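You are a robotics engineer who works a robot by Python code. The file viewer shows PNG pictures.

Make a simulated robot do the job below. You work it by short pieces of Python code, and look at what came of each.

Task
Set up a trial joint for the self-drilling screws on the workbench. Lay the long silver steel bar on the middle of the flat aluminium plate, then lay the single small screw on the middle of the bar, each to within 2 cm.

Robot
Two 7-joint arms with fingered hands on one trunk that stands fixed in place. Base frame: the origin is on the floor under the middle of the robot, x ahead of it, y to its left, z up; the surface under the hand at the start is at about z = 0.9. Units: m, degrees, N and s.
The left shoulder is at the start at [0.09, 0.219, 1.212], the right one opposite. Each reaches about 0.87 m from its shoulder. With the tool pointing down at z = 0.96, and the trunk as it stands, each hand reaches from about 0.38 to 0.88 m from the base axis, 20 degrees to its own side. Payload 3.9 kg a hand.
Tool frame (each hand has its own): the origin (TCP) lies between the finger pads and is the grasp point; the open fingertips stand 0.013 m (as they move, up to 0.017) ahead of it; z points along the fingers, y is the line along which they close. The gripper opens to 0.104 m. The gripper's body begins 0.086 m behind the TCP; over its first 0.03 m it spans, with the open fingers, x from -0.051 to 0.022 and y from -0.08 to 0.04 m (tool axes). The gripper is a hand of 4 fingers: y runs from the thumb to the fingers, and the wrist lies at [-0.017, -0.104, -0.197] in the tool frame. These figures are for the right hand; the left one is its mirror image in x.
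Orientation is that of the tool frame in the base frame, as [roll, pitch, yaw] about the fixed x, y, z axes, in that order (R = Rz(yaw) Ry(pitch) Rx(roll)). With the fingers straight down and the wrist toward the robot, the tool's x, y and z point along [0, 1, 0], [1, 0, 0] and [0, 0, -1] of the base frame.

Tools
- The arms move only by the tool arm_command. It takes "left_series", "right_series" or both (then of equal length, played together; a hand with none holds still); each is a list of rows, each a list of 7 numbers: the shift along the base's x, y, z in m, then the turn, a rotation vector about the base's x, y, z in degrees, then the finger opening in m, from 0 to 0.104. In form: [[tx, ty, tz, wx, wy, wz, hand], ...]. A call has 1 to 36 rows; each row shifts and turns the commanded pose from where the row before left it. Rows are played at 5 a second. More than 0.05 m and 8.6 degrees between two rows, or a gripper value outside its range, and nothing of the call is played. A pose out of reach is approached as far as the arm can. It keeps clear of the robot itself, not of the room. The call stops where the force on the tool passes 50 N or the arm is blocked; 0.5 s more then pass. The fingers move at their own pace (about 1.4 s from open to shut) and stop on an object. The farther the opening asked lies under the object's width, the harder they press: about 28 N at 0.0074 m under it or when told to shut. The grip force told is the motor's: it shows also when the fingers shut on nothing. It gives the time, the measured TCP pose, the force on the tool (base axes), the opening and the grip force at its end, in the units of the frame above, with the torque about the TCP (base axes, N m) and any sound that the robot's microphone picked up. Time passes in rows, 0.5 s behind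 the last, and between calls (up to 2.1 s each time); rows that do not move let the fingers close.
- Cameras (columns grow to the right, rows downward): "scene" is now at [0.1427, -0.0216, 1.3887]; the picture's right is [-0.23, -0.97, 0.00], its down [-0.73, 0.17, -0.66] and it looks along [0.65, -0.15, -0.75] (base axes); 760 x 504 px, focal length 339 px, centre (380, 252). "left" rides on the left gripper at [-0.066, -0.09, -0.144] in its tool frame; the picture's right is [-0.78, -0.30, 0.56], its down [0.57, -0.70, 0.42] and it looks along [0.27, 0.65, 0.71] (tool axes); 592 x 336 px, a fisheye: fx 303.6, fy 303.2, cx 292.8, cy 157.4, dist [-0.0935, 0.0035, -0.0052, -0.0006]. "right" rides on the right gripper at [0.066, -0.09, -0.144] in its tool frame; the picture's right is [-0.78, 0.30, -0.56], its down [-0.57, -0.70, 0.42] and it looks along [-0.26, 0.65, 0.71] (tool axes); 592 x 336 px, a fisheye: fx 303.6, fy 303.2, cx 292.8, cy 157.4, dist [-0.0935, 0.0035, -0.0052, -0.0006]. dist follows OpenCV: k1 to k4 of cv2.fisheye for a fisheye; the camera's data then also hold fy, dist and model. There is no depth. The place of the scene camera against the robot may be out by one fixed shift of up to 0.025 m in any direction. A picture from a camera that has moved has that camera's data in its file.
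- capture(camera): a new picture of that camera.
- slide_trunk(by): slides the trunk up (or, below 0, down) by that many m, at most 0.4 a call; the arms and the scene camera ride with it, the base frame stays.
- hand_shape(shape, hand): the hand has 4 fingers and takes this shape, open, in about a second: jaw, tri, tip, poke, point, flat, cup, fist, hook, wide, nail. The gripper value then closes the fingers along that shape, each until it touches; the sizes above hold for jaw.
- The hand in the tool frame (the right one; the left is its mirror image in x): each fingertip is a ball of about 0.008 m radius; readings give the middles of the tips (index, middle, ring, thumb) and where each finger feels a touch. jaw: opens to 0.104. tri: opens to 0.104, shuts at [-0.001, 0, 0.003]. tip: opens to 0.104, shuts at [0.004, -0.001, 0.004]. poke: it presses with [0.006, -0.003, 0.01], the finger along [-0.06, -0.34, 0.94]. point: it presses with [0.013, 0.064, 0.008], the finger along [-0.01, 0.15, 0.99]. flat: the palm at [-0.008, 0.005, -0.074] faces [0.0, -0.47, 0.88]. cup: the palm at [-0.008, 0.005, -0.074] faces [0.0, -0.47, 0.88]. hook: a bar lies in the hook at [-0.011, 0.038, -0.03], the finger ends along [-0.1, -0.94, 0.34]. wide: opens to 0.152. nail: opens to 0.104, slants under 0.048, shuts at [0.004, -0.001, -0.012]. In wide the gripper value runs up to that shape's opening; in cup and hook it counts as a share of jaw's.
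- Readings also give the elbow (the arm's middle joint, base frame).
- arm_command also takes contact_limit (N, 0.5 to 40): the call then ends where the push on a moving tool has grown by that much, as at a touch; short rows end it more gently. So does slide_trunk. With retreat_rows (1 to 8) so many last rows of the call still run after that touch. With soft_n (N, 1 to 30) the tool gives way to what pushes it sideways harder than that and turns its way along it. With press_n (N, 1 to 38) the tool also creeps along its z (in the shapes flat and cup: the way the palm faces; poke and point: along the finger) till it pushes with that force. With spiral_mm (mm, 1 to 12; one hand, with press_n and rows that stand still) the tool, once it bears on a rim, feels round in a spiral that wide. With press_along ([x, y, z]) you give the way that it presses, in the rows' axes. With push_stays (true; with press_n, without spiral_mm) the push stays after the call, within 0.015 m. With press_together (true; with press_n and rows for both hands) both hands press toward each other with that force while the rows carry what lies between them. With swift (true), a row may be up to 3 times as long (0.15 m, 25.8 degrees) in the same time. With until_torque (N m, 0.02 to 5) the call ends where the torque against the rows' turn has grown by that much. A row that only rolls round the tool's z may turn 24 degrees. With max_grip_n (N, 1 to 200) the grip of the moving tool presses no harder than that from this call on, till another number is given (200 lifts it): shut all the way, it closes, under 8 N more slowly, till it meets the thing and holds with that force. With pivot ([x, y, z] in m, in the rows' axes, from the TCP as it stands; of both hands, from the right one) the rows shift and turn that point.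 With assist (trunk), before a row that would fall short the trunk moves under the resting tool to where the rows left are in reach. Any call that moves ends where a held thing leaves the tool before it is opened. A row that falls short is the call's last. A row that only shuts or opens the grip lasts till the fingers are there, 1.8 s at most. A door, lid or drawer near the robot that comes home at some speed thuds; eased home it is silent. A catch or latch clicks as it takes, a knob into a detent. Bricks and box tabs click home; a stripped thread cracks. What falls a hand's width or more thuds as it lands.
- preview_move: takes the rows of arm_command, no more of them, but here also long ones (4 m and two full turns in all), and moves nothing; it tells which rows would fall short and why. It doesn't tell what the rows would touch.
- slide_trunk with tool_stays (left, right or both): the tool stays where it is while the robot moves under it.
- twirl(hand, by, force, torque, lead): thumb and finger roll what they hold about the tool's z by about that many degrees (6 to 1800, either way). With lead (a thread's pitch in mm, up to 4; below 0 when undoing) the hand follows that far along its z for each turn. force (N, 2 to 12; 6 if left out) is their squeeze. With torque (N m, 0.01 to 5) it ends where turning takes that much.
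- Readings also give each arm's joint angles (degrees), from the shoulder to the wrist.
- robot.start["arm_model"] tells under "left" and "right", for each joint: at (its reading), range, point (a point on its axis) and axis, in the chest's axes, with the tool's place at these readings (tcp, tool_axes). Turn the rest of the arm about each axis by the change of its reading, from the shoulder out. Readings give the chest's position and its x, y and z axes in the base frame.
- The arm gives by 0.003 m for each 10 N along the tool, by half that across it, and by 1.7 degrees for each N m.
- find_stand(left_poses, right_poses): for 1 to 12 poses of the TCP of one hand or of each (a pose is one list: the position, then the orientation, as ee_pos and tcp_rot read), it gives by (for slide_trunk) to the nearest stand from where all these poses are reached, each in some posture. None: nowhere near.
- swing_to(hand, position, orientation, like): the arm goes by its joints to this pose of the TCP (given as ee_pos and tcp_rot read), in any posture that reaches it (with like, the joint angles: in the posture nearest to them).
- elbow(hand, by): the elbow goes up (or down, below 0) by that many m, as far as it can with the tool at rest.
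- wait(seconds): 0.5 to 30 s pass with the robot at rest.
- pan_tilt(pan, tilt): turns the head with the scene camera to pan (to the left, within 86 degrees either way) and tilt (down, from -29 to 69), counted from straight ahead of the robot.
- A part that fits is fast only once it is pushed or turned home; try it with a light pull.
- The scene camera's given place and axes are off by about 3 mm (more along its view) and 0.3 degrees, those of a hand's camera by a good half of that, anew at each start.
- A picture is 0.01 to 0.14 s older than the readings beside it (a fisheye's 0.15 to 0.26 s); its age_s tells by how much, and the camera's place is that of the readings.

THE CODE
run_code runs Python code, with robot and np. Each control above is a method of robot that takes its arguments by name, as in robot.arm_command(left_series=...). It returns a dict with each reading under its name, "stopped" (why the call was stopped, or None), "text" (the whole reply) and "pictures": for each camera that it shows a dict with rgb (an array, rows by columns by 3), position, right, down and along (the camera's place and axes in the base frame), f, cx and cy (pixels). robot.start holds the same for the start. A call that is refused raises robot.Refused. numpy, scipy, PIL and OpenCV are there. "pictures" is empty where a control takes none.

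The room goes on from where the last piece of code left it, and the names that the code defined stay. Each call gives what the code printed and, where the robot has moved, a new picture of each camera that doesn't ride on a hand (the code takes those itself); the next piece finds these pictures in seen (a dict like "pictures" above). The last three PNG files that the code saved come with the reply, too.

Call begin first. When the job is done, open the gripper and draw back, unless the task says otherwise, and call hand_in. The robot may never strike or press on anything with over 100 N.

Request:
begin()

```text
The code runs in /workdir/runs/start0.
time_s: 0.0
left_ee_pos: [0.4903, 0.1236, 1.1605]
left_tcp_rot: [180.0, -0.1, 90.0]
left_contact_force: [-0.6, 0.9, -0.3]
left_torque: [0.02, 0.0, 0.0]
left_opening: 0.1038
left_grip_force: 0.1
left_shape: jaw
left_fingertips: [[-0.0118, 0.0593, 0.0034], [0.0114, 0.06, 0.0036], [0.0356, 0.0596, -0.0002], [-0.0001, -0.0599, 0.0009]]
left_joint angles: [75.1, 73.5, -40.8, 116.9, -104.0, 92.7, -122.5]
left_elbow: [0.267, 0.4466, 1.2577]
right_ee_pos: [0.4941, -0.3518, 1.1743]
right_tcp_rot: [180.0, 0.0, 90.1]
right_contact_force: [-0.4, -0.3, -0.2]
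right_torque: [0.03, -0.02, 0.05]
right_opening: 0.1034
right_grip_force: 0.0
right_shape: jaw
right_fingertips: [[0.0122, 0.0588, 0.0029], [-0.0108, 0.0602, 0.0038], [-0.0351, 0.0593, 0.0], [-0.0005, -0.0604, 0.0009]]
right_joint angles: [11.1, 85.4, 19.3, 127.3, 81.1, -87.8, 38.5]
right_elbow: [0.1211, -0.5097, 1.1937]
trunk travel left (down, up): [-0.65, 0.29]
chest position: [-0.001, -0.0001, 1.1967]
chest axes: [[1.0, 0.0, -0.0002], [0.0, 1.0, 0.0001], [0.0002, -0.0001, 1.0]]
head pan, tilt: [-13.1, 48.5]
at 0 s; pictures: scene
```

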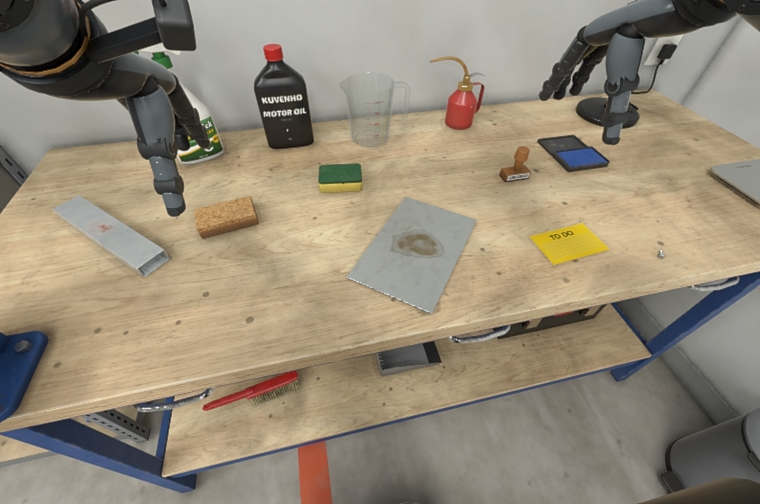

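```python
from PIL import Image
import cv2
print(robot.start.keys())
print({k:(v if k!='rgb' else v.shape) for k,v in robot.start['pictures']['scene'].items()})
print(robot.start['arm_model'])
def save(p,name,scale=1,crop=None):
    im=Image.fromarray(p['rgb'])
    if crop: im=im.crop(crop)
    if scale!=1: im=im.resize((int(im.width*scale),int(im.height*scale)),Image.LANCZOS)
    im.save(name)
S0=robot.capture(camera='scene'); print(S0.keys()); print(S0['text'])
s=S0['pictures']['scene']
save(s,'scene.png',2)
l=robot.capture(camera='left')['pictures']['left']; r=robot.capture(camera='right')['pictures']['right']
save(l,'l.png',2);save(r,'r.png',2)
print({k:v for k,v in l.items() if k!='rgb'})
```

```text
dict_keys(['stopped', 'text', 'time_s', 'left_ee_pos', 'left_tcp_rot', 'left_contact_force', 'left_torque', 'left_opening', 'left_grip_force', 'left_shape', 'left_fingertips', 'left_joint angles', 'left_elbow', 'right_ee_pos', 'right_tcp_rot', 'right_contact_force', 'right_torque', 'right_opening', 'right_grip_force', 'right_shape', 'right_fingertips', 'right_joint angles', 'right_elbow', 'trunk travel left (down, up)', 'chest position', 'chest axes', 'head pan, tilt', 'pictures', 'arm_model'])
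{'position': array([ 0.1427, -0.0216,  1.3887]), 'right': array([-0.2265, -0.974 ,  0.    ]), 'down': array([-0.7295,  0.1697, -0.6626]), 'along': array([ 0.6453, -0.1501, -0.749 ]), 'f': 339.4, 'cx': 380.0, 'cy': 252.0, 'age_s': 0.064, 'rgb': (504, 760, 3)}
{'left': {'at': [75.08, 73.45, -40.76, 116.86, -103.96, 92.7, -122.47], 'range': [[-66.0, 170.0], [-23.0, 147.0], [-147.0, 147.0], [2.0, 144.0], [-164.0, 164.0], [-115.0, 115.0], [-172.0, 172.0]], 'point': [[0.0698, 0.1536, 0.0001], [0.0897, 0.2186, 0.0146], [0.1362, 0.2912, 0.0241], [0.2663, 0.445, 0.0599], [0.3338, 0.3683, 0.1082], [0.3849, 0.1399, 0.1603], [0.418, 0.1399, 0.1164]], 'axis': [[0.0, -0.9554, -0.2955], [0.2573, -0.2855, 0.9232], [-0.5366, -0.8367, -0.1092], [0.4407, -0.1676, -0.8819], [-0.3995, 0.8431, -0.3599], [0.6738, 0.5362, 0.5084], [-0.6022, -0.0003, 0.7984]], 'slides': [False, False, False, False, False, False, False], 'tcp': [0.4894, 0.1232, -0.0362], 'tool_axes': [[0.0005, 1.0, 0.0007], [1.0, -0.0005, 0.0004], [0.0004, 0.0007, -1.0]]}, 'right': {'at': [11.09, 85.45, 19.3, 127.28, 81.07, -87.77, 38.53], 'range': [[-66.0, 170.0], [-23.0, 147.0], [-147.0, 147.0], [2.0, 144.0], [-164.0, 164.0], [-115.0, 115.0], [-172.0, 172.0]], 'point': [[0.0698, -0.1535, 0.0001], [0.0738, -0.2229, 0.0005], [0.0799, -0.3092, -0.0058], [0.1202, -0.5098, -0.0057], [0.2081, -0.4649, 0.0495], [0.3886, -0.3687, 0.1745], [0.4217, -0.3686, 0.1306]], 'axis': [[0.0, -0.9553, 0.2956], [-0.9813, -0.0568, -0.1839], [0.0712, -0.9948, -0.0727], [-0.4931, -0.0985, 0.8644], [0.6467, 0.623, 0.44], [0.4982, -0.7818, 0.3748], [0.6022, 0.001, -0.7983]], 'slides': [False, False, False, False, False, False, False], 'tcp': [0.4931, -0.3517, -0.0219], 'tool_axes': [[-0.0012, 1.0, 0.0004], [1.0, 0.0012, 0.0005], [0.0005, 0.0004, -1.0]]}}
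dict_keys(['stopped', 'text', 'taken', 'pictures'])
taken
{'position': array([0.3995, 0.0566, 1.3045]), 'right': array([-0.2983, -0.7751, -0.5569]), 'down': array([-0.7003,  0.5742, -0.4241]), 'along': array([ 0.6485,  0.2635, -0.7141]), 'f': 303.6, 'cx': 292.8, 'cy': 157.4, 'fy': 303.2, 'dist': array([-0.0935,  0.0035, -0.0052, -0.0006]), 'model': 'fisheye', 'age_s': 0.234}
at 0 s; pictures: scene.png, l.png, r.png
```

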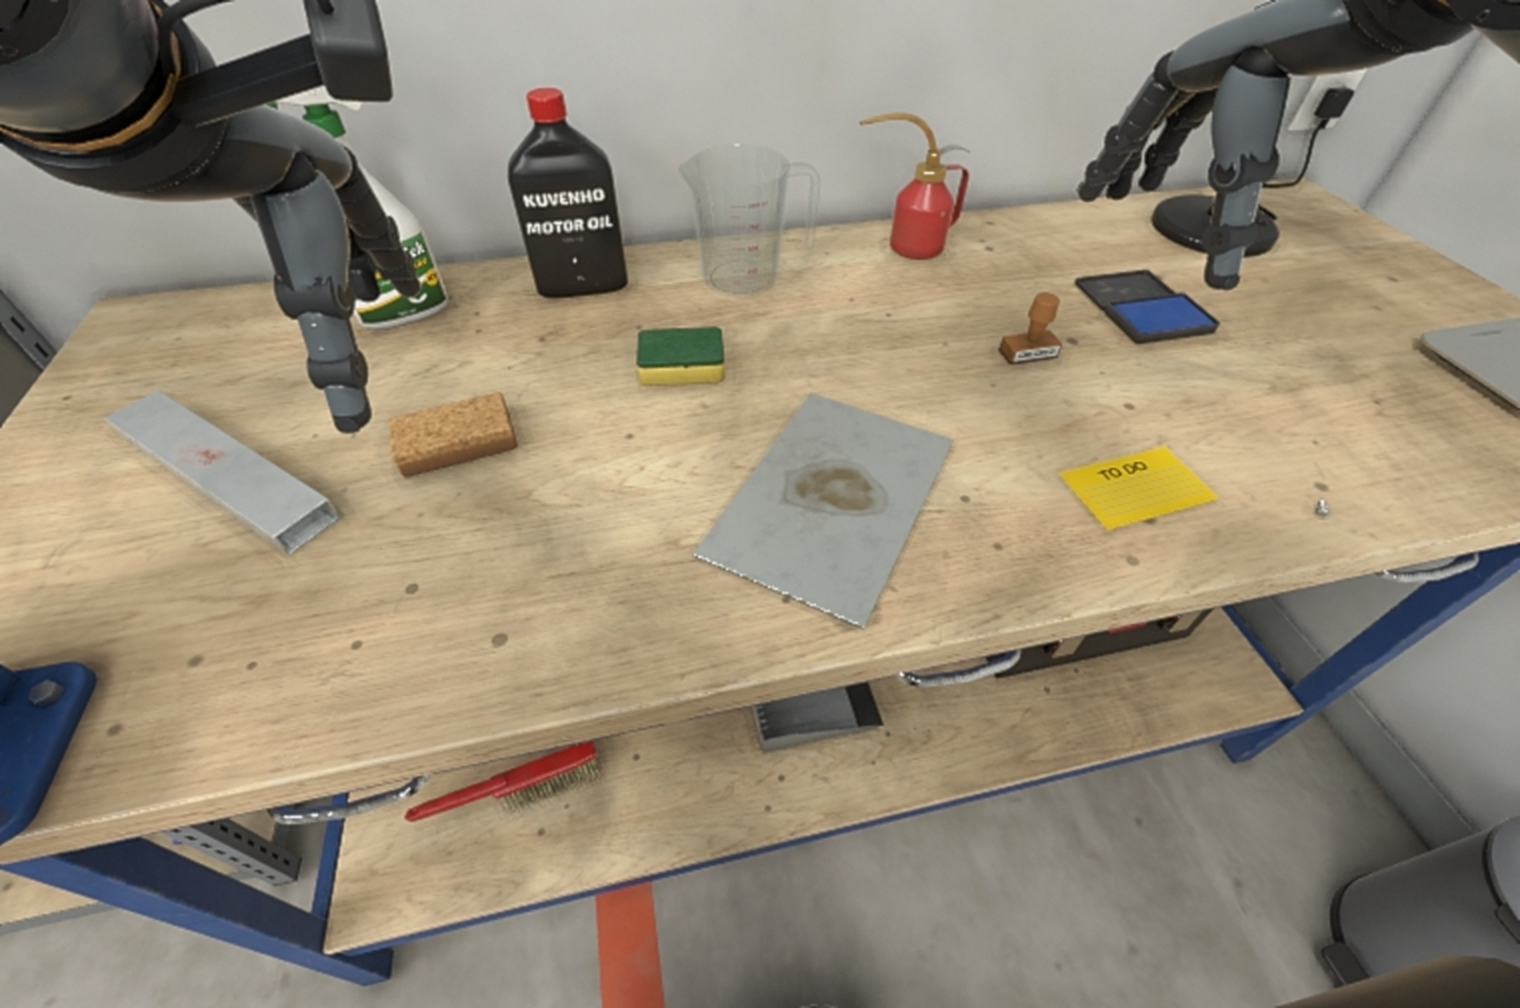

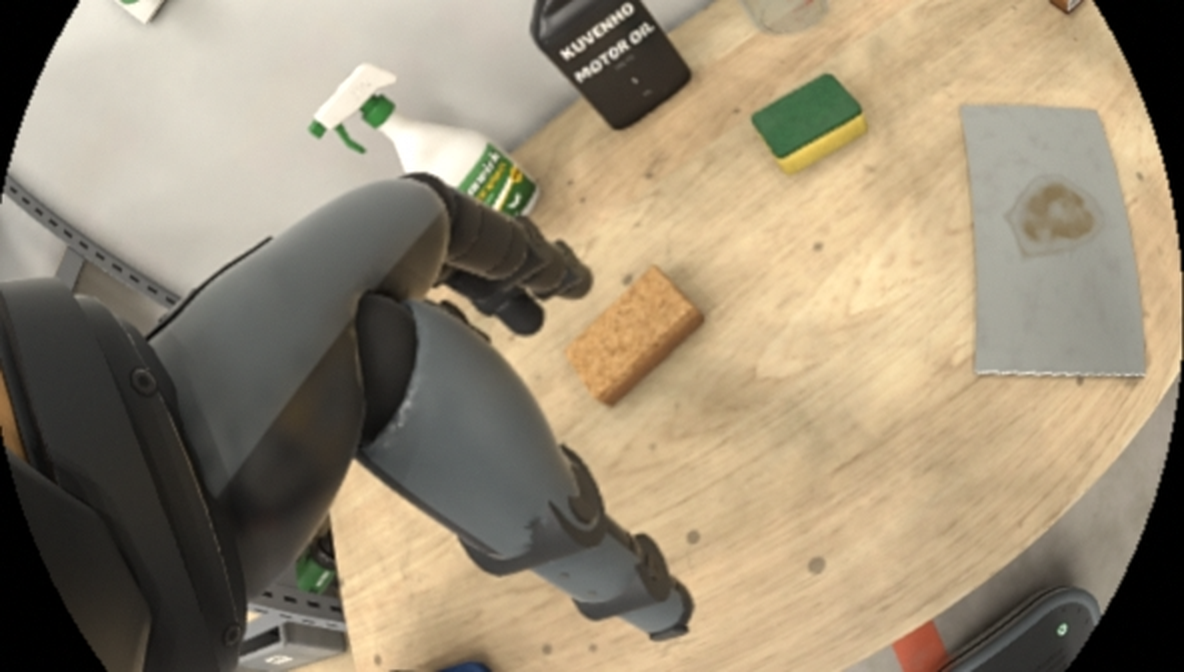

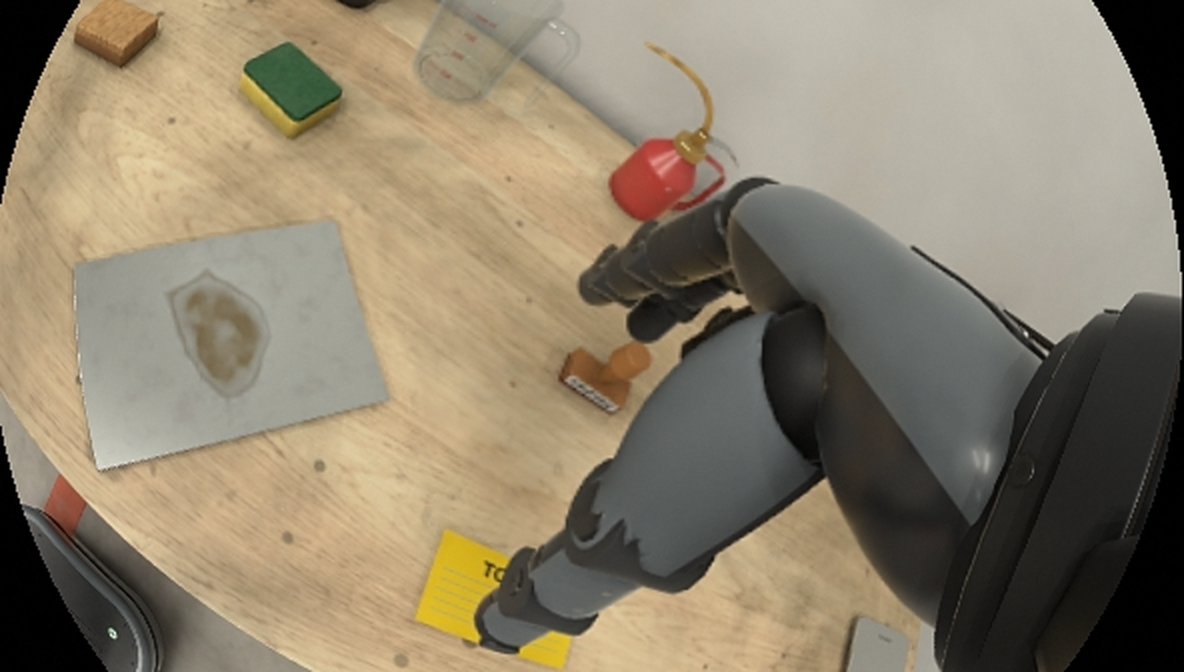

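```python
from scipy.spatial.transform import Rotation as Rot
np.set_printoptions(precision=4,suppress=True)
def ray(p,u,v):
    if p.get('model')=='fisheye':
        K=np.array([[p['f'],0,p['cx']],[0,p['fy'],p['cy']],[0,0,1.]])
        xd=(u-p['cx'])/p['f']; yd=(v-p['cy'])/p['fy']; rd=np.hypot(xd,yd)
        k=p['dist']; th=rd
        for _ in range(30):
            f=th*(1+k[0]*th**2+k[1]*th**4+k[2]*th**6+k[3]*th**8)-rd
            df=1+3*k[0]*th**2+5*k[1]*th**4+7*k[2]*th**6+9*k[3]*th**8
            th-=f/df
        c=np.array([np.sin(th)*xd/max(rd,1e-9),np.sin(th)*yd/max(rd,1e-9),np.cos(th)])
    else:
        c=np.array([(u-p['cx'])/p['f'],(v-p['cy'])/p['f'],1.])
    d=c[0]*np.array(p['right'])+c[1]*np.array(p['down'])+c[2]*np.array(p['along'])
    return np.array(p['position']),d/np.linalg.norm(d)
def onz(p,u,v,z):
    o,d=ray(p,u,v); return o+d*(z-o[2])/d[2]
def proj(p,X):
    d=np.array(X)-p['position']; c=np.array([d@p['right'],d@p['down'],d@p['along']])
    if p.get('model')=='fisheye':
        r=np.hypot(c[0],c[1]); th=np.arctan2(r,c[2]); k=p['dist']
        td=th*(1+k[0]*th**2+k[1]*th**4+k[2]*th**6+k[3]*th**8)
        return np.array([p['cx']+p['f']*td*c[0]/r,p['cy']+p['fy']*td*c[1]/r])
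    return np.array([p['cx']+p['f']*c[0]/c[2],p['cy']+p['f']*c[1]/c[2]])
def tri(obs):
    A=np.zeros((3,3));b=np.zeros(3);R=[]
    for p,u,v in obs:
        o,d=ray(p,u,v);M=np.eye(3)-np.outer(d,d);A+=M;b+=M@o;R.append((M,o))
    X=np.linalg.solve(A,b)
    return X,[round(float(np.linalg.norm(M@(X-o))),4) for M,o in R]
# plate corners (2x px): far-left, far-right, near-right, near-left
sc=[(811,394),(953,440),(864,627),(695,555)]
lc=[(961,105),(1097,110),(1145,376),(976,374)]
rc=[(335,220),(389,399),(99,469),(75,266)]
for a,b,c in zip(sc,lc,rc):
    print(tri([(l,b[0]/2,b[1]/2),(r,c[0]/2,c[1]/2)]), onz(s,a[0]/2,a[1]/2,0.9))
for q in [(107,417),(160,391),(328,500),(275,541),(290,554),(342,517),(1321,508)]:
    print(q,onz(s,q[0]/2,q[1]/2,0.9),onz(s,q[0]/2,q[1]/2,0.92))
save(s,'a.png',8,(630,230,700,280)); save(s,'b.png',6,(40,180,200,290))
```

```text
(array([ 0.6974, -0.1998,  0.9043]), [0.0001, 0.0001]) [ 0.7113 -0.2126  0.9   ]
(array([ 0.5941, -0.3204,  0.904 ]), [0.0005, 0.0005]) [ 0.6052 -0.337   0.9   ]
(array([ 0.4054, -0.1605,  0.9003]), [0.0004, 0.0004]) [ 0.4117 -0.1726  0.9   ]
(array([ 0.5086, -0.039 ,  0.9   ]), [0.0003, 0.0003]) [ 0.5172 -0.0486  0.9   ]
(107, 417) [0.8467 0.5415 0.9   ] [0.8179 0.5184 0.92  ]
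(160, 391) [0.8826 0.5007 0.9   ] [0.8523 0.4793 0.92  ]
(328, 500) [0.6633 0.2859 0.9   ] [0.642  0.2733 0.92  ]
(275, 541) [0.6204 0.3239 0.9   ] [0.6008 0.3098 0.92  ]
(290, 554) [0.6011 0.3072 0.9   ] [0.5824 0.2938 0.92  ]
(342, 517) [0.6372 0.269  0.9   ] [0.617  0.2571 0.92  ]
(1321, 508) [ 0.4373 -0.6409  0.9   ] [ 0.4252 -0.6155  0.92  ]
at 0 s; pictures: a.png, b.png
```

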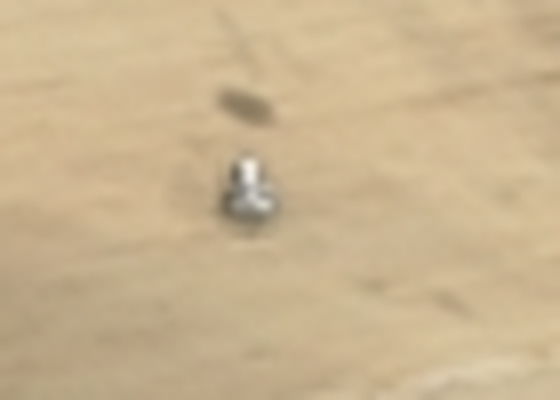

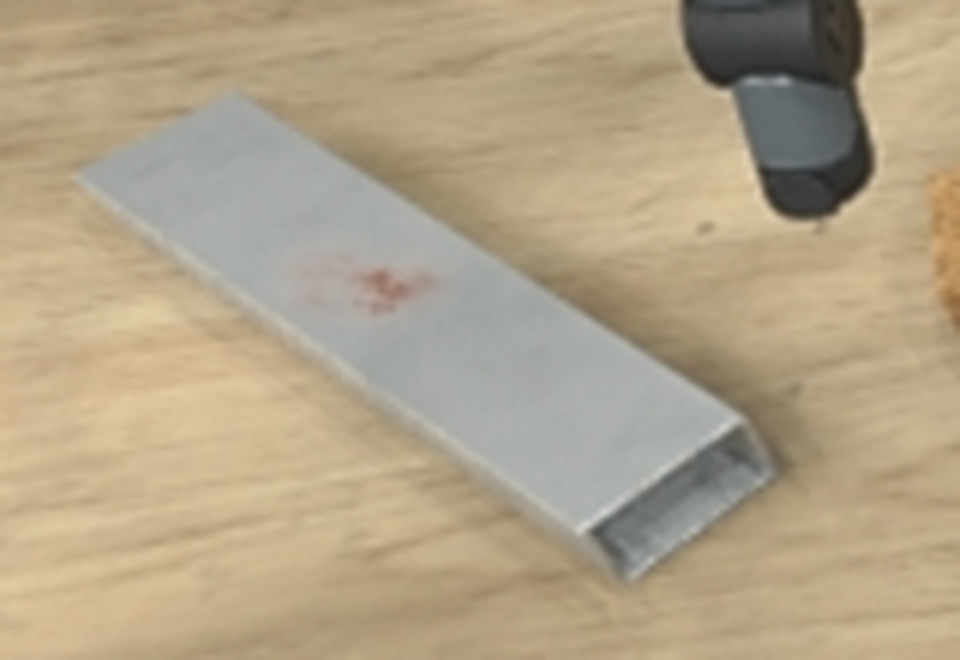

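```python
robot.pan_tilt(pan=-50,tilt=45); sR=robot.capture(camera='scene')['pictures']['scene']; save(sR,'a.png',2)
robot.pan_tilt(pan=35,tilt=45); sL=robot.capture(camera='scene')['pictures']['scene']; save(sL,'b.png',2)
robot.pan_tilt(pan=0,tilt=45)
```

```text
at 5 s; pictures: scene, a.png, b.png
```

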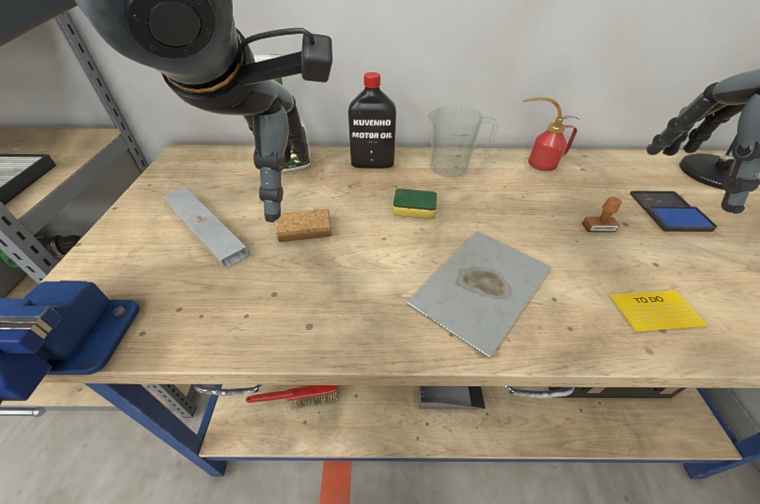

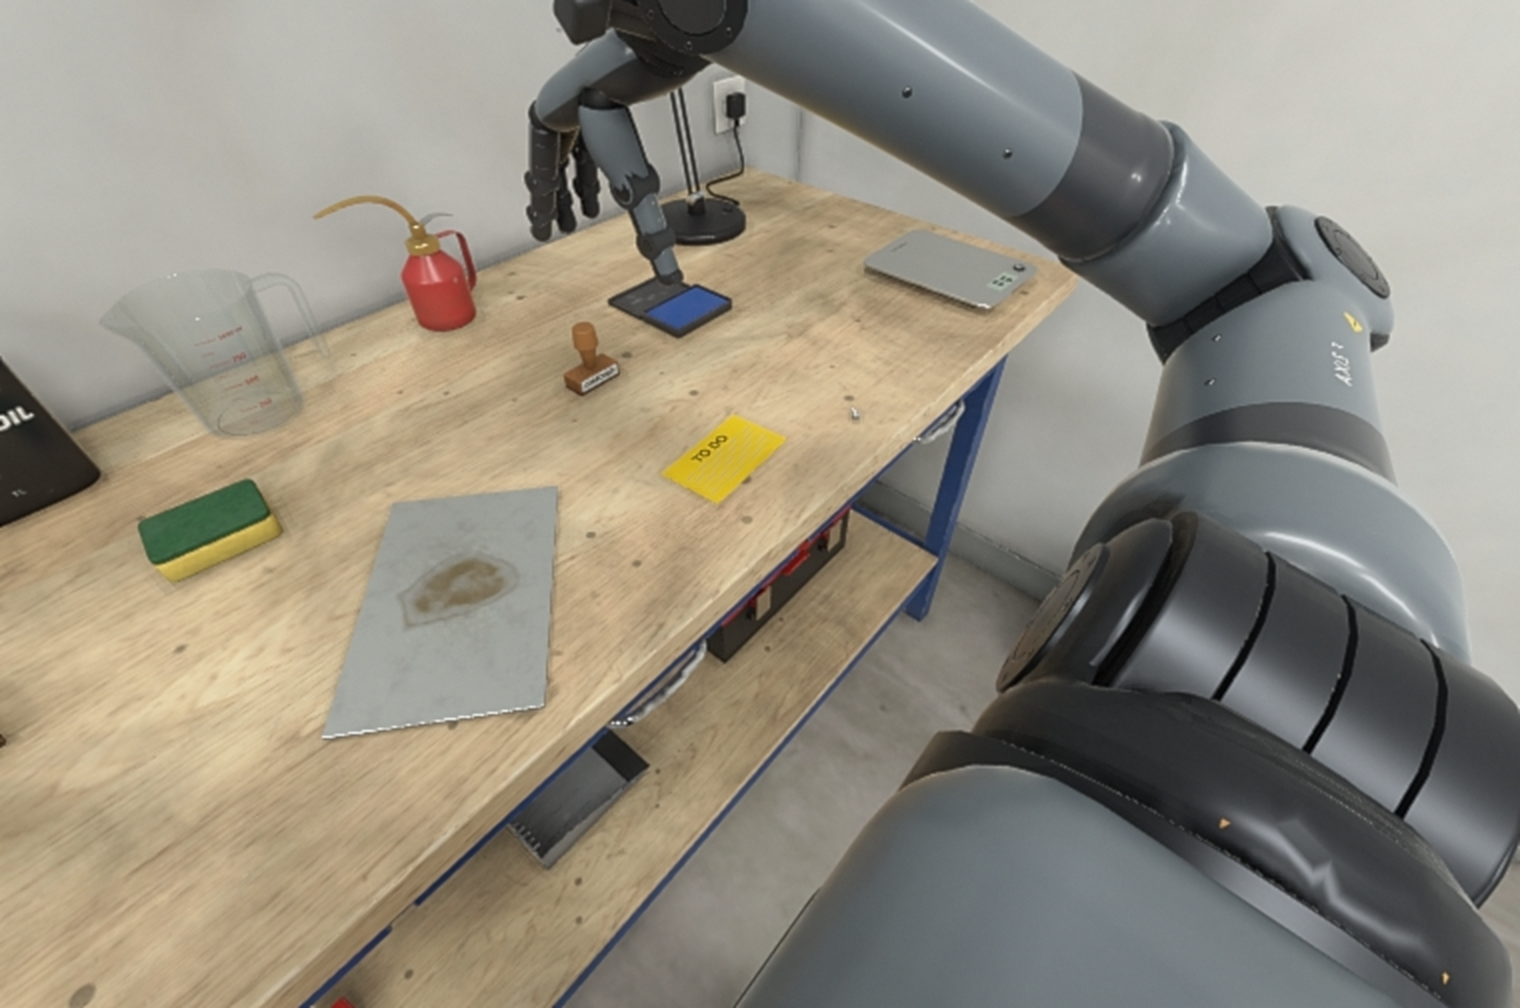

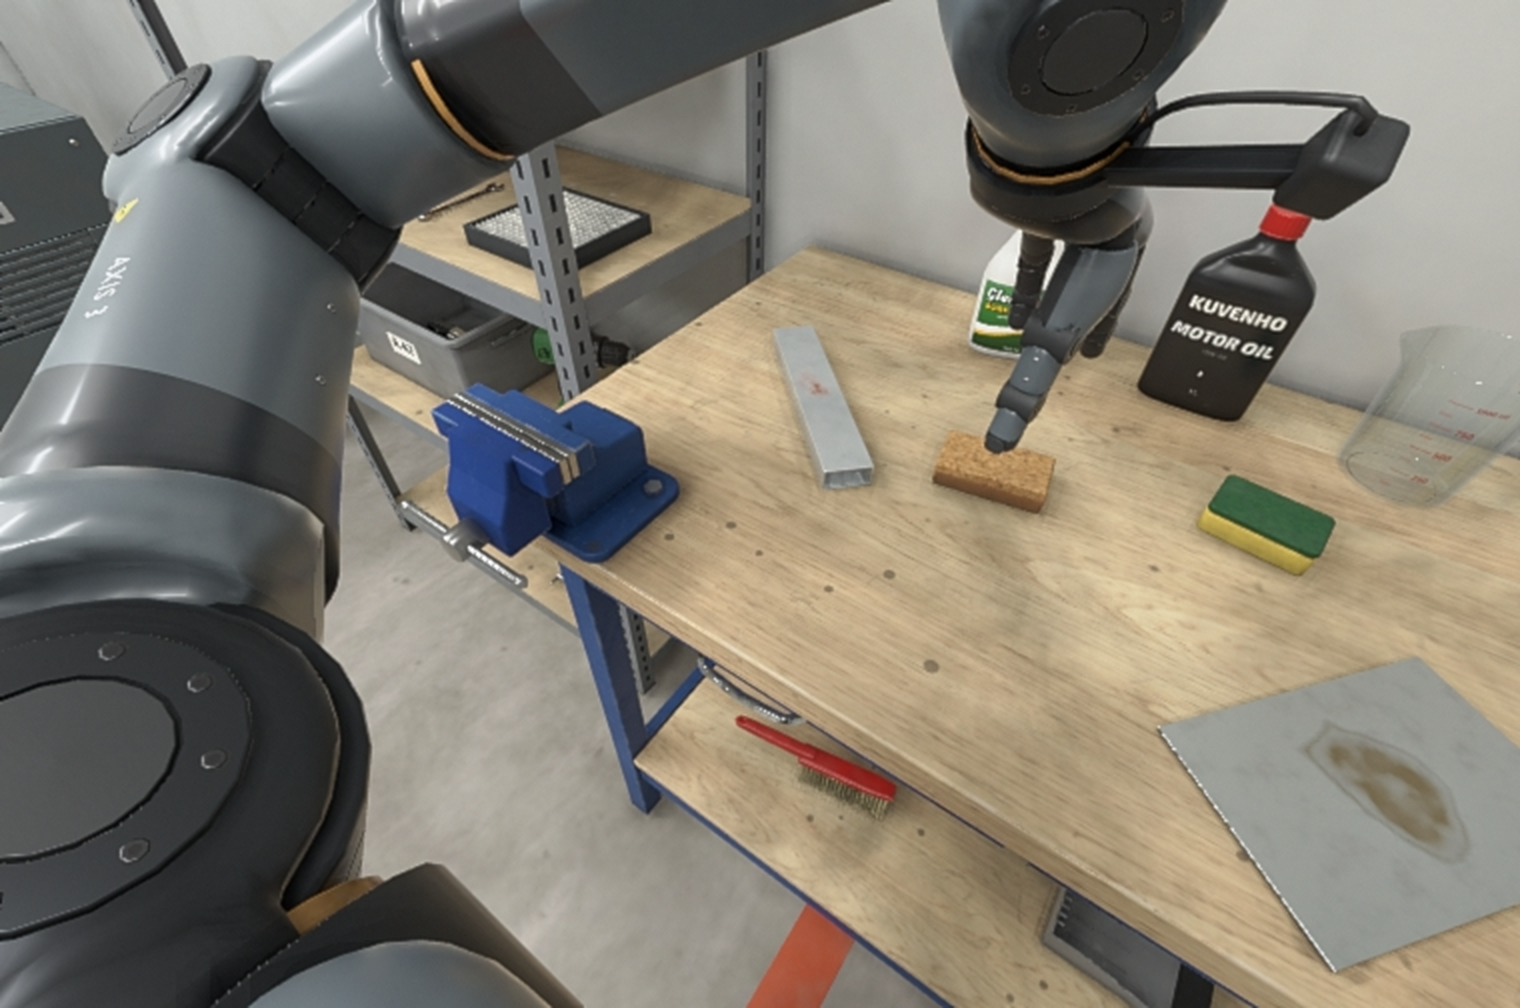

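```python
ST=dict(robot.start)
def upd(res):
    global ST
    for k,v in res.items():
        if k!='pictures': ST[k]=v
    return res
def pose(h):
    return np.array(ST[h+'_ee_pos'],float), Rot.from_euler('xyz',ST[h+'_tcp_rot'],degrees=True)
def Rd(yaw): return Rot.from_euler('xyz',[180,0,yaw],degrees=True)
def rows_to(p0,R0,p1,R1,g,step=0.03,astep=6):
    d=np.array(p1)-p0; w=(R1*R0.inv()).as_rotvec(degrees=True)
    n=int(max(1,np.ceil(np.linalg.norm(d)/step),np.ceil(np.linalg.norm(w)/astep)))
    return [[*map(float,d/n),*map(float,w/n),float(g)] for _ in range(n)]
def brief(res,h):
    print('stopped',res.get('stopped'),'| pos',res[h+'_ee_pos'],'rot',res[h+'_tcp_rot'],'F',res[h+'_contact_force'],'T',res[h+'_torque'],'open',res[h+'_opening'],'grip',res[h+'_grip_force'],'elbow',res[h+'_elbow'],'J',res[h+'_joint angles'])
    for ln in res['text'].split('\n'):
        if any(w in ln.lower() for w in ['sound','touch','short','heard','thud']): print('   ',ln)
def go(h,p1,R1=None,g=None,step=0.03,astep=6,**kw):
    p0,R0=pose(h)
    if R1 is None: R1=R0
    rows=rows_to(p0,R0,p1,R1,g,step,astep)
    for i in range(0,len(rows),36):
        res=upd(robot.arm_command(**{h+'_series':rows[i:i+36]},**kw))
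        if res['stopped']: break
    brief(res,h); return res
def cap(c): return robot.capture(camera=c)['pictures'][c]
def prev(h,wps,g=0.08):
    p0,R0=pose(h); rows=[]
    for p1,R1 in wps:
        rows+=rows_to(p0,R0,p1,R1,g,0.1,20); p0,R0=np.array(p1),R1
    print(len(rows),robot.preview_move(**{h+'_series':rows})['text'])
upd(robot.wait(seconds=0.5))
prev('left',[([0.66,0.38,1.12],Rd(44)),([0.71,0.39,1.0],Rd(44)),([0.71,0.39,0.912],Rd(44)),([0.71,0.39,1.02],Rd(44)),([0.55,-0.18,1.02],Rd(44)),([0.55,-0.18,0.915],Rd(44))])
prev('left',[([0.66,0.38,1.12],Rd(44)),([0.71,0.39,1.0],Rd(44)),([0.71,0.39,0.912],Rd(44)),([0.71,0.39,1.02],Rd(44)),([0.55,-0.18,1.02],Rd(-40)),([0.55,-0.18,0.915],Rd(-40))])
```

```text
17 left hand would fall short: row 2, 3, 4, 5, 6, 7, 8, 9, 10, 11, 12, 13 (row 2: joint 7 at its end (1 is at the shoulder); short by 0.01 m and 2.0 degrees; another posture of the arm reaches the last pose; with assist the robot looks for a place from which the rows are in reach)
left fingertips at the last pose, as now bent (base frame): [[0.581, -0.231, 0.913], [0.599, -0.216, 0.912], [0.616, -0.199, 0.916], [0.507, -0.137, 0.915]]
17 left hand would fall short: row 2, 3, 4, 5, 6, 7, 8, 9, 10, 11, 12, 13, 14, 15, 16, 17 (row 2: joint 7 at its end (1 is at the shoulder); short by 0.01 m and 2.0 degrees; another posture of the arm reaches the last pose; with assist the robot looks for a place from which the rows are in reach)
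left fingertips at the last pose, as now bent (base frame): [[0.502, -0.218, 0.913], [0.519, -0.234, 0.912], [0.537, -0.249, 0.916], [0.588, -0.135, 0.915]]
at 5 s; pictures: scene
```

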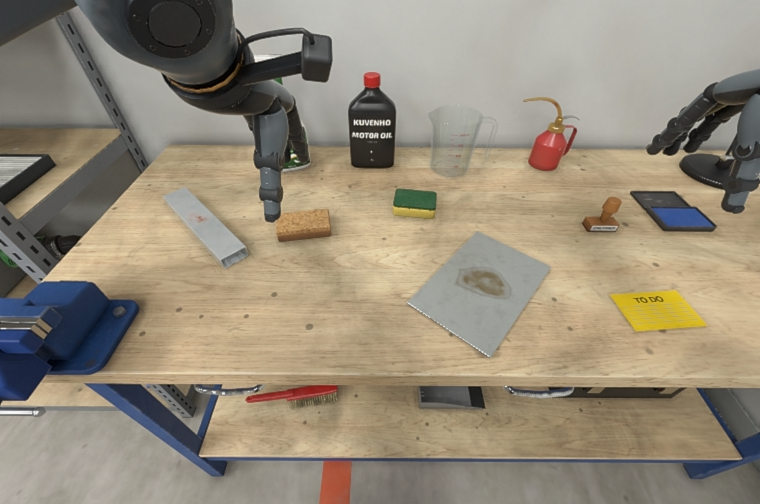

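```python
from scipy.optimize import least_squares
AM=robot.start['arm_model']
def fk(h,q,chest=None):
    m=AM[h]; R=np.eye(3); t=np.zeros(3); pts=[]
    for i in range(7):
        a=np.array(m['axis'][i]);a/=np.linalg.norm(a);p=np.array(m['point'][i])
        pts.append(R@p+t)
        Ri=Rot.from_rotvec(a*np.radians(q[i]-m['at'][i])).as_matrix()
        t=t+R@(p-Ri@p); R=R@Ri
    c=np.array(ST['chest position'] if chest is None else chest)
    return R@np.array(m['tcp'])+t+c, Rot.from_matrix(R@np.array(m['tool_axes']).T), np.array(pts)+c
def ik(h,p,Rr,q0,chest=None,w=1e-4):
    rg=np.array(AM[h]['range'])
    def f(q):
        a,b,_=fk(h,q,chest)
        return np.r_[(a-p),0.3*(b*Rr.inv()).as_rotvec(),w*np.radians(q-q0)]
    q0=np.clip(np.array(q0,float),rg[:,0]+3.01,rg[:,1]-3.01)
    o=least_squares(f,q0,bounds=(rg[:,0]+3,rg[:,1]-3),max_nfev=60,x_scale=50)
    return o.x,np.linalg.norm(o.fun[:6])
print(fk('left',ST['left_joint angles'])[0])
rng=np.random.default_rng(0)
def postures(h,p,Rr,n=25,chest=None):
    rg=np.array(AM[h]['range']);out=[]
    for i in range(n):
        q,e=ik(h,np.array(p),Rr,rng.uniform(rg[:,0],rg[:,1])*0.8,chest)
        if e<0.002: out.append((q.round(0),fk(h,q,chest)[2][3].round(3)))
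    out.sort(key=lambda x:(np.sign(x[0][5]),x[1][2]))
    for o in out: print(*o)
    print()
postures('left',[0.71,0.39,0.912],Rd(44))
postures('left',[0.55,-0.18,0.915],Rd(44))
postures('left',[0.55,-0.18,0.915],Rd(-40))
```

```text
[0.4884 0.1234 1.1604]
[ 54.  32.   9.  43.  50. -83. -58.] [0.328 0.335 1.093]
[ 53.  35.   0.  44.  59. -81. -56.] [0.322 0.35  1.095]
[ 52.  40.  -9.  46.  68. -77. -53.] [0.316 0.364 1.101]
[ 52.  42. -14.  46.  72. -76. -53.] [0.313 0.371 1.105]
[ 53.  43. -17.  46.  75. -75. -52.] [0.312 0.375 1.108]
[ 64.  56. -59.  46. 112. -61. -53.] [0.31  0.402 1.168]
[ 78.  22.  90.  23. -33. -80. -80.] [0.368 0.288 1.17 ]
[ 79.  23.  96.  22. -39. -79. -81.] [0.368 0.29  1.174]
[ 80.  23.  99.  21. -42. -78. -81.] [0.368 0.291 1.176]
[ 80.  23. 100.  21. -43. -78. -81.] [0.368 0.291 1.177]
[ 80.  23. 101.  21. -44. -78. -81.] [0.368 0.292 1.178]
[  57.   40.    3.   18. -119.   75.  102.] [0.326 0.364 1.127]
[  58.   41.   -1.   18. -114.   75.  102.] [0.326 0.365 1.129]
[ 60.  47. -40.  17. -76.  69. 103.] [0.325 0.372 1.139]
[ 61.  47. -46.  18. -71.  68. 102.] [0.325 0.373 1.14 ]
[ 65.  51. -76.  21. -42.  64. 101.] [0.322 0.382 1.152]
[ 78.  18. 116.  44. 129.  82.  77.] [0.369 0.27  1.153]
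[ 67.  53. -86.  23. -33.  62. 100.] [0.321 0.385 1.158]
[  71.   54. -102.   26.  -18.   59.   98.] [0.321 0.389 1.171]
[  73.   55. -109.   28.  -12.   58.   97.] [0.321 0.39  1.177]

[ 34. -20. -30.  81.   3. -80.   1.] [0.226 0.095 0.983]
[ 60.  15. -64.  89.  39. -65.  36.] [0.342 0.222 1.068]
[ 68.  20. -73.  91.  45. -59.  44.] [0.36  0.233 1.109]
[ 71.  21. -77.  91.  48. -56.  46.] [0.366 0.235 1.126]
[ 77.  23. -83.  92.  51. -52.  51.] [0.373 0.236 1.155]
[ 85.  24. -92.  92.  55. -45.  57.] [0.379 0.231 1.193]
[  93.   24. -100.   93.   58.  -39.   63.] [0.38 0.22 1.23]
[  99.   23. -107.   93.   60.  -33.   68.] [0.377 0.207 1.257]
[  97.   22.  -98.   71.  -93.   35. -150.] [0.378 0.202 1.244]
[ 109.   18. -116.   71.  -72.   23. -153.] [0.367 0.17  1.294]
[ 122.   10. -138.   79.  -14.    6.  169.] [0.339 0.122 1.337]
[ 122.   10. -138.   79.  -14.    6.  169.] [0.339 0.122 1.337]
[ 122.   10. -138.   79.  -14.    6.  169.] [0.339 0.122 1.337]
[ 123.   10. -140.   81.   -4.    4.  160.] [0.337 0.12  1.34 ]
[ 123.   10. -140.   83.    4.    2.  153.] [0.336 0.118 1.341]

[ 78. -11. -33.  30.  78. -91. -84.] [0.337 0.082 1.144]
[ 80.  -8. -44.  31.  90. -88. -83.] [0.343 0.09  1.151]
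[ 81.  -7. -47.  31.  93. -87. -83.] [0.344 0.091 1.153]
[ 82.  -6. -52.  31.  99. -86. -83.] [0.346 0.093 1.159]
[ 87.  -5. -66.  29. 115. -82. -85.] [0.348 0.09  1.175]
[ 86. -20.  97.  15. 132.  92.  67.] [0.337 0.079 1.151]
[ 89. -16. 137.  10.  95.  88.  67.] [0.343 0.091 1.152]
[ 88. -17. 119.  11. 112.  90.  67.] [0.342 0.089 1.152]
at 5 s; pictures: none, as the robot has not moved
```

```python
pt=np.array([0.52,0.25,1.18]); 
q1,e=ik('left',pt,Rd(70),np.array([70,60,-50,100,80,-70,10.])); print(q1,e)
q0=np.array(ST['left_joint angles'])
for a in np.linspace(0,1,9):
    p,R_,pts=fk('left',q0+(q1-q0)*a); print(p.round(3),R_.as_matrix()[:,2].round(2),pts[3].round(3))
```

```text
[ 41.9855  86.6462 -11.6529 125.8657  89.0108 -79.8675  31.3703] 1.7602840958867373e-06
[0.488 0.123 1.16 ] [ 0.  0. -1.] [0.265 0.445 1.257]
[0.431 0.019 1.211] [-0.21 -0.61 -0.77] [0.255 0.454 1.249]
[ 0.393 -0.032  1.327] [-0.33 -0.94 -0.13] [0.245 0.462 1.241]
[ 0.412 -0.01   1.453] [-0.11 -0.83  0.54] [0.234 0.469 1.235]
[0.485 0.064 1.524] [ 0.4  -0.42  0.81] [0.223 0.476 1.231]
[0.571 0.152 1.504] [ 0.87 -0.    0.5 ] [0.211 0.482 1.227]
[0.621 0.217 1.407] [ 0.96  0.2  -0.17] [0.199 0.487 1.225]
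[0.603 0.246 1.281] [ 0.61  0.16 -0.78] [0.187 0.492 1.224]
[0.52 0.25 1.18] [-0. -0. -1.] [0.176 0.496 1.224]
at 5 s; pictures: none, as the robot has not moved
```

```python
try:
    res=upd(robot.swing_to(hand='left',position=[0.52,0.25,1.18],orientation=[180,0,70],like=[float(x) for x in q1])); brief(res,'left'); print(res['text'])
except robot.Refused as e: print('refused',e)
```

```text
stopped None | pos [0.5196, 0.2494, 1.1794] rot [180.0, 0.0, 69.8] F [-0.3, -0.6, 0.2] T [-0.03, 0.0, -0.03] open 0.1037 grip 0.0 elbow [0.1769, 0.499, 1.2218] J [39.4, 85.7, -9.9, 126.8, 87.7, -80.0, 31.3]
time_s: 9.9
left_ee_pos: [0.5196, 0.2494, 1.1794]
left_tcp_rot: [180.0, 0.0, 69.8]
left_contact_force: [-0.3, -0.6, 0.2]
left_torque: [-0.03, 0.0, -0.03]
left_opening: 0.1037
left_grip_force: 0.0
left_shape: jaw
left_fingertips: [[-0.0118, 0.0593, 0.0034], [0.0114, 0.06, 0.0036], [0.0356, 0.0596, -0.0002], [-0.0001, -0.0599, 0.0009]]
left_joint angles: [39.4, 85.7, -9.9, 126.8, 87.7, -80.0, 31.3]
left_elbow: [0.1769, 0.499, 1.2218]
right_ee_pos: [0.4942, -0.3519, 1.1741]
right_tcp_rot: [180.0, 0.0, 90.1]
right_contact_force: [1.2, -1.2, 0.7]
right_torque: [0.0, 0.03, 0.0]
right_opening: 0.1034
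right_grip_force: 0.0
right_shape: jaw
right_fingertips: [[0.0122, 0.0588, 0.0029], [-0.0108, 0.0602, 0.0038], [-0.0351, 0.0598, -0.0004], [-0.0005, -0.0604, 0.0009]]
right_joint angles: [10.0, 84.7, 19.3, 127.8, 80.0, -87.3, 38.5]
right_elbow: [0.1159, -0.5097, 1.1945]
trunk travel left (down, up): [-0.65, 0.29]
chest position: [0.0009, -0.0008, 1.2031]
chest axes: [[1.0, 0.0, -0.0001], [0.0, 1.0, 0.0001], [0.0001, -0.0001, 1.0]]
head pan, tilt: [0.1, 45.0]
at 10 s; pictures: scene
```

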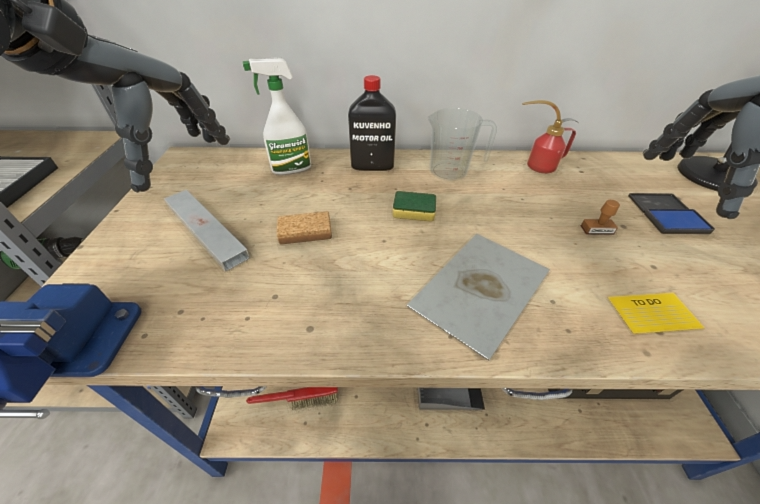

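```python
prev('left',[([0.66,0.42,1.12],Rd(44)),([0.71,0.39,1.0],Rd(44)),([0.71,0.39,0.912],Rd(44)),([0.71,0.39,1.02],Rd(44)),([0.55,-0.18,1.02],Rd(44)),([0.55,-0.18,0.915],Rd(44))])
prev('left',[([0.66,0.42,1.12],Rd(44)),([0.71,0.39,1.0],Rd(44)),([0.71,0.39,0.912],Rd(44)),([0.71,0.39,1.02],Rd(44)),([0.55,-0.18,1.02],Rd(-40)),([0.55,-0.18,0.915],Rd(-40))])
go('left',[0.63,0.46,1.12],Rd(60),0.104)
robot.wait(seconds=0.5)
l1=cap('left'); save(l1,'a.png',2)
```

```text
16 every row is in reach
left fingertips at the last pose, as now bent (base frame): [[0.583, -0.23, 0.913], [0.6, -0.215, 0.912], [0.617, -0.198, 0.916], [0.508, -0.136, 0.915]]
16 every row is in reach
left fingertips at the last pose, as now bent (base frame): [[0.503, -0.217, 0.913], [0.52, -0.232, 0.912], [0.539, -0.248, 0.916], [0.589, -0.133, 0.915]]
stopped None | pos [0.6302, 0.461, 1.1202] rot [180.0, 0.3, 60.3] F [0.3, 0.2, 0.5] T [-0.02, -0.01, -0.02] open 0.1037 grip 0.0 elbow [0.2238, 0.4764, 1.187] J [46.6, 74.0, -15.6, 77.8, 90.4, -81.9, -20.7]
at 13 s; pictures: scene, a.png
```

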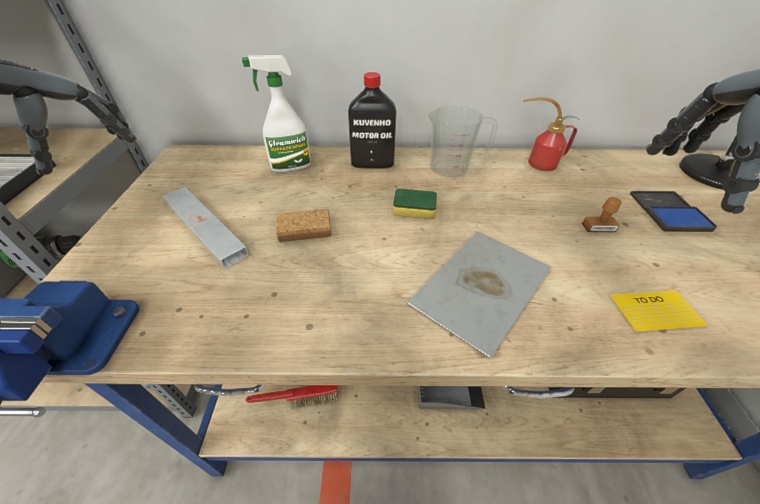

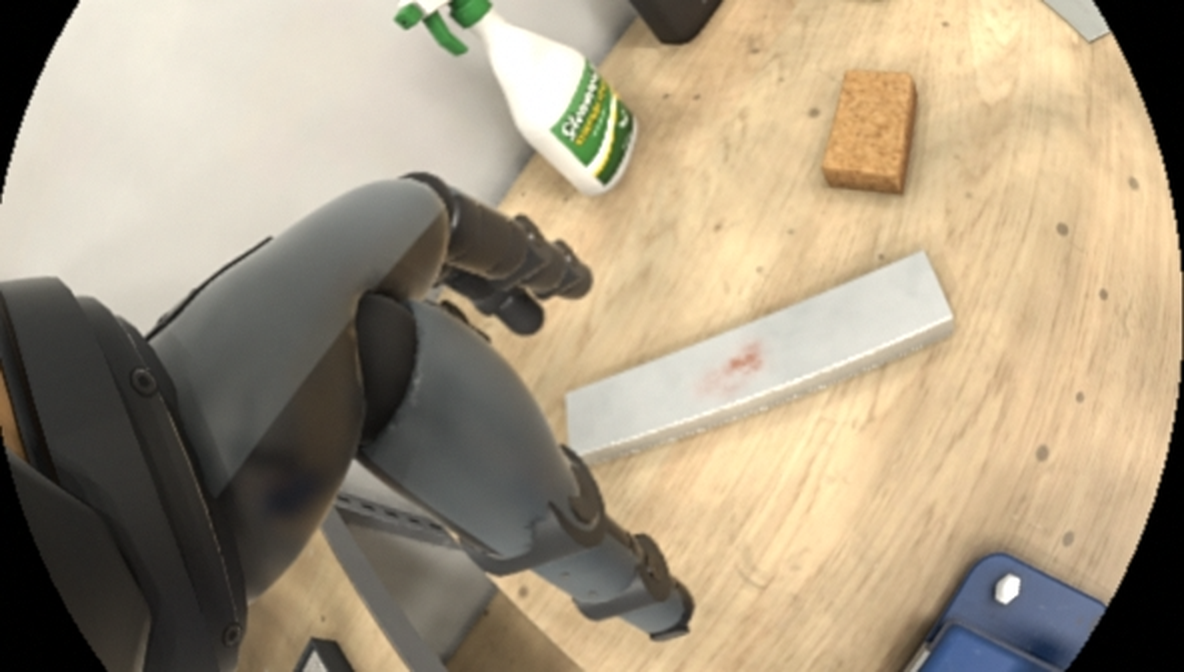

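```python
go('left',[0.70,0.47,1.06],Rd(44),0.104)
robot.wait(seconds=0.5)
l2=cap('left'); save(l2,'b.png',4,(260,60,540,290)); save(l1,'a.png',4,(260,60,540,290))
```

```text
stopped None | pos [0.6976, 0.4682, 1.0611] rot [-179.9, -0.1, 43.6] F [-0.6, -0.1, -0.2] T [-0.05, 0.02, -0.01] open 0.1037 grip 0.1 elbow [0.3359, 0.3649, 1.234] J [75.9, 49.4, -21.3, 20.8, 78.2, -86.8, -63.8]
at 15 s; pictures: scene, b.png, a.png
```

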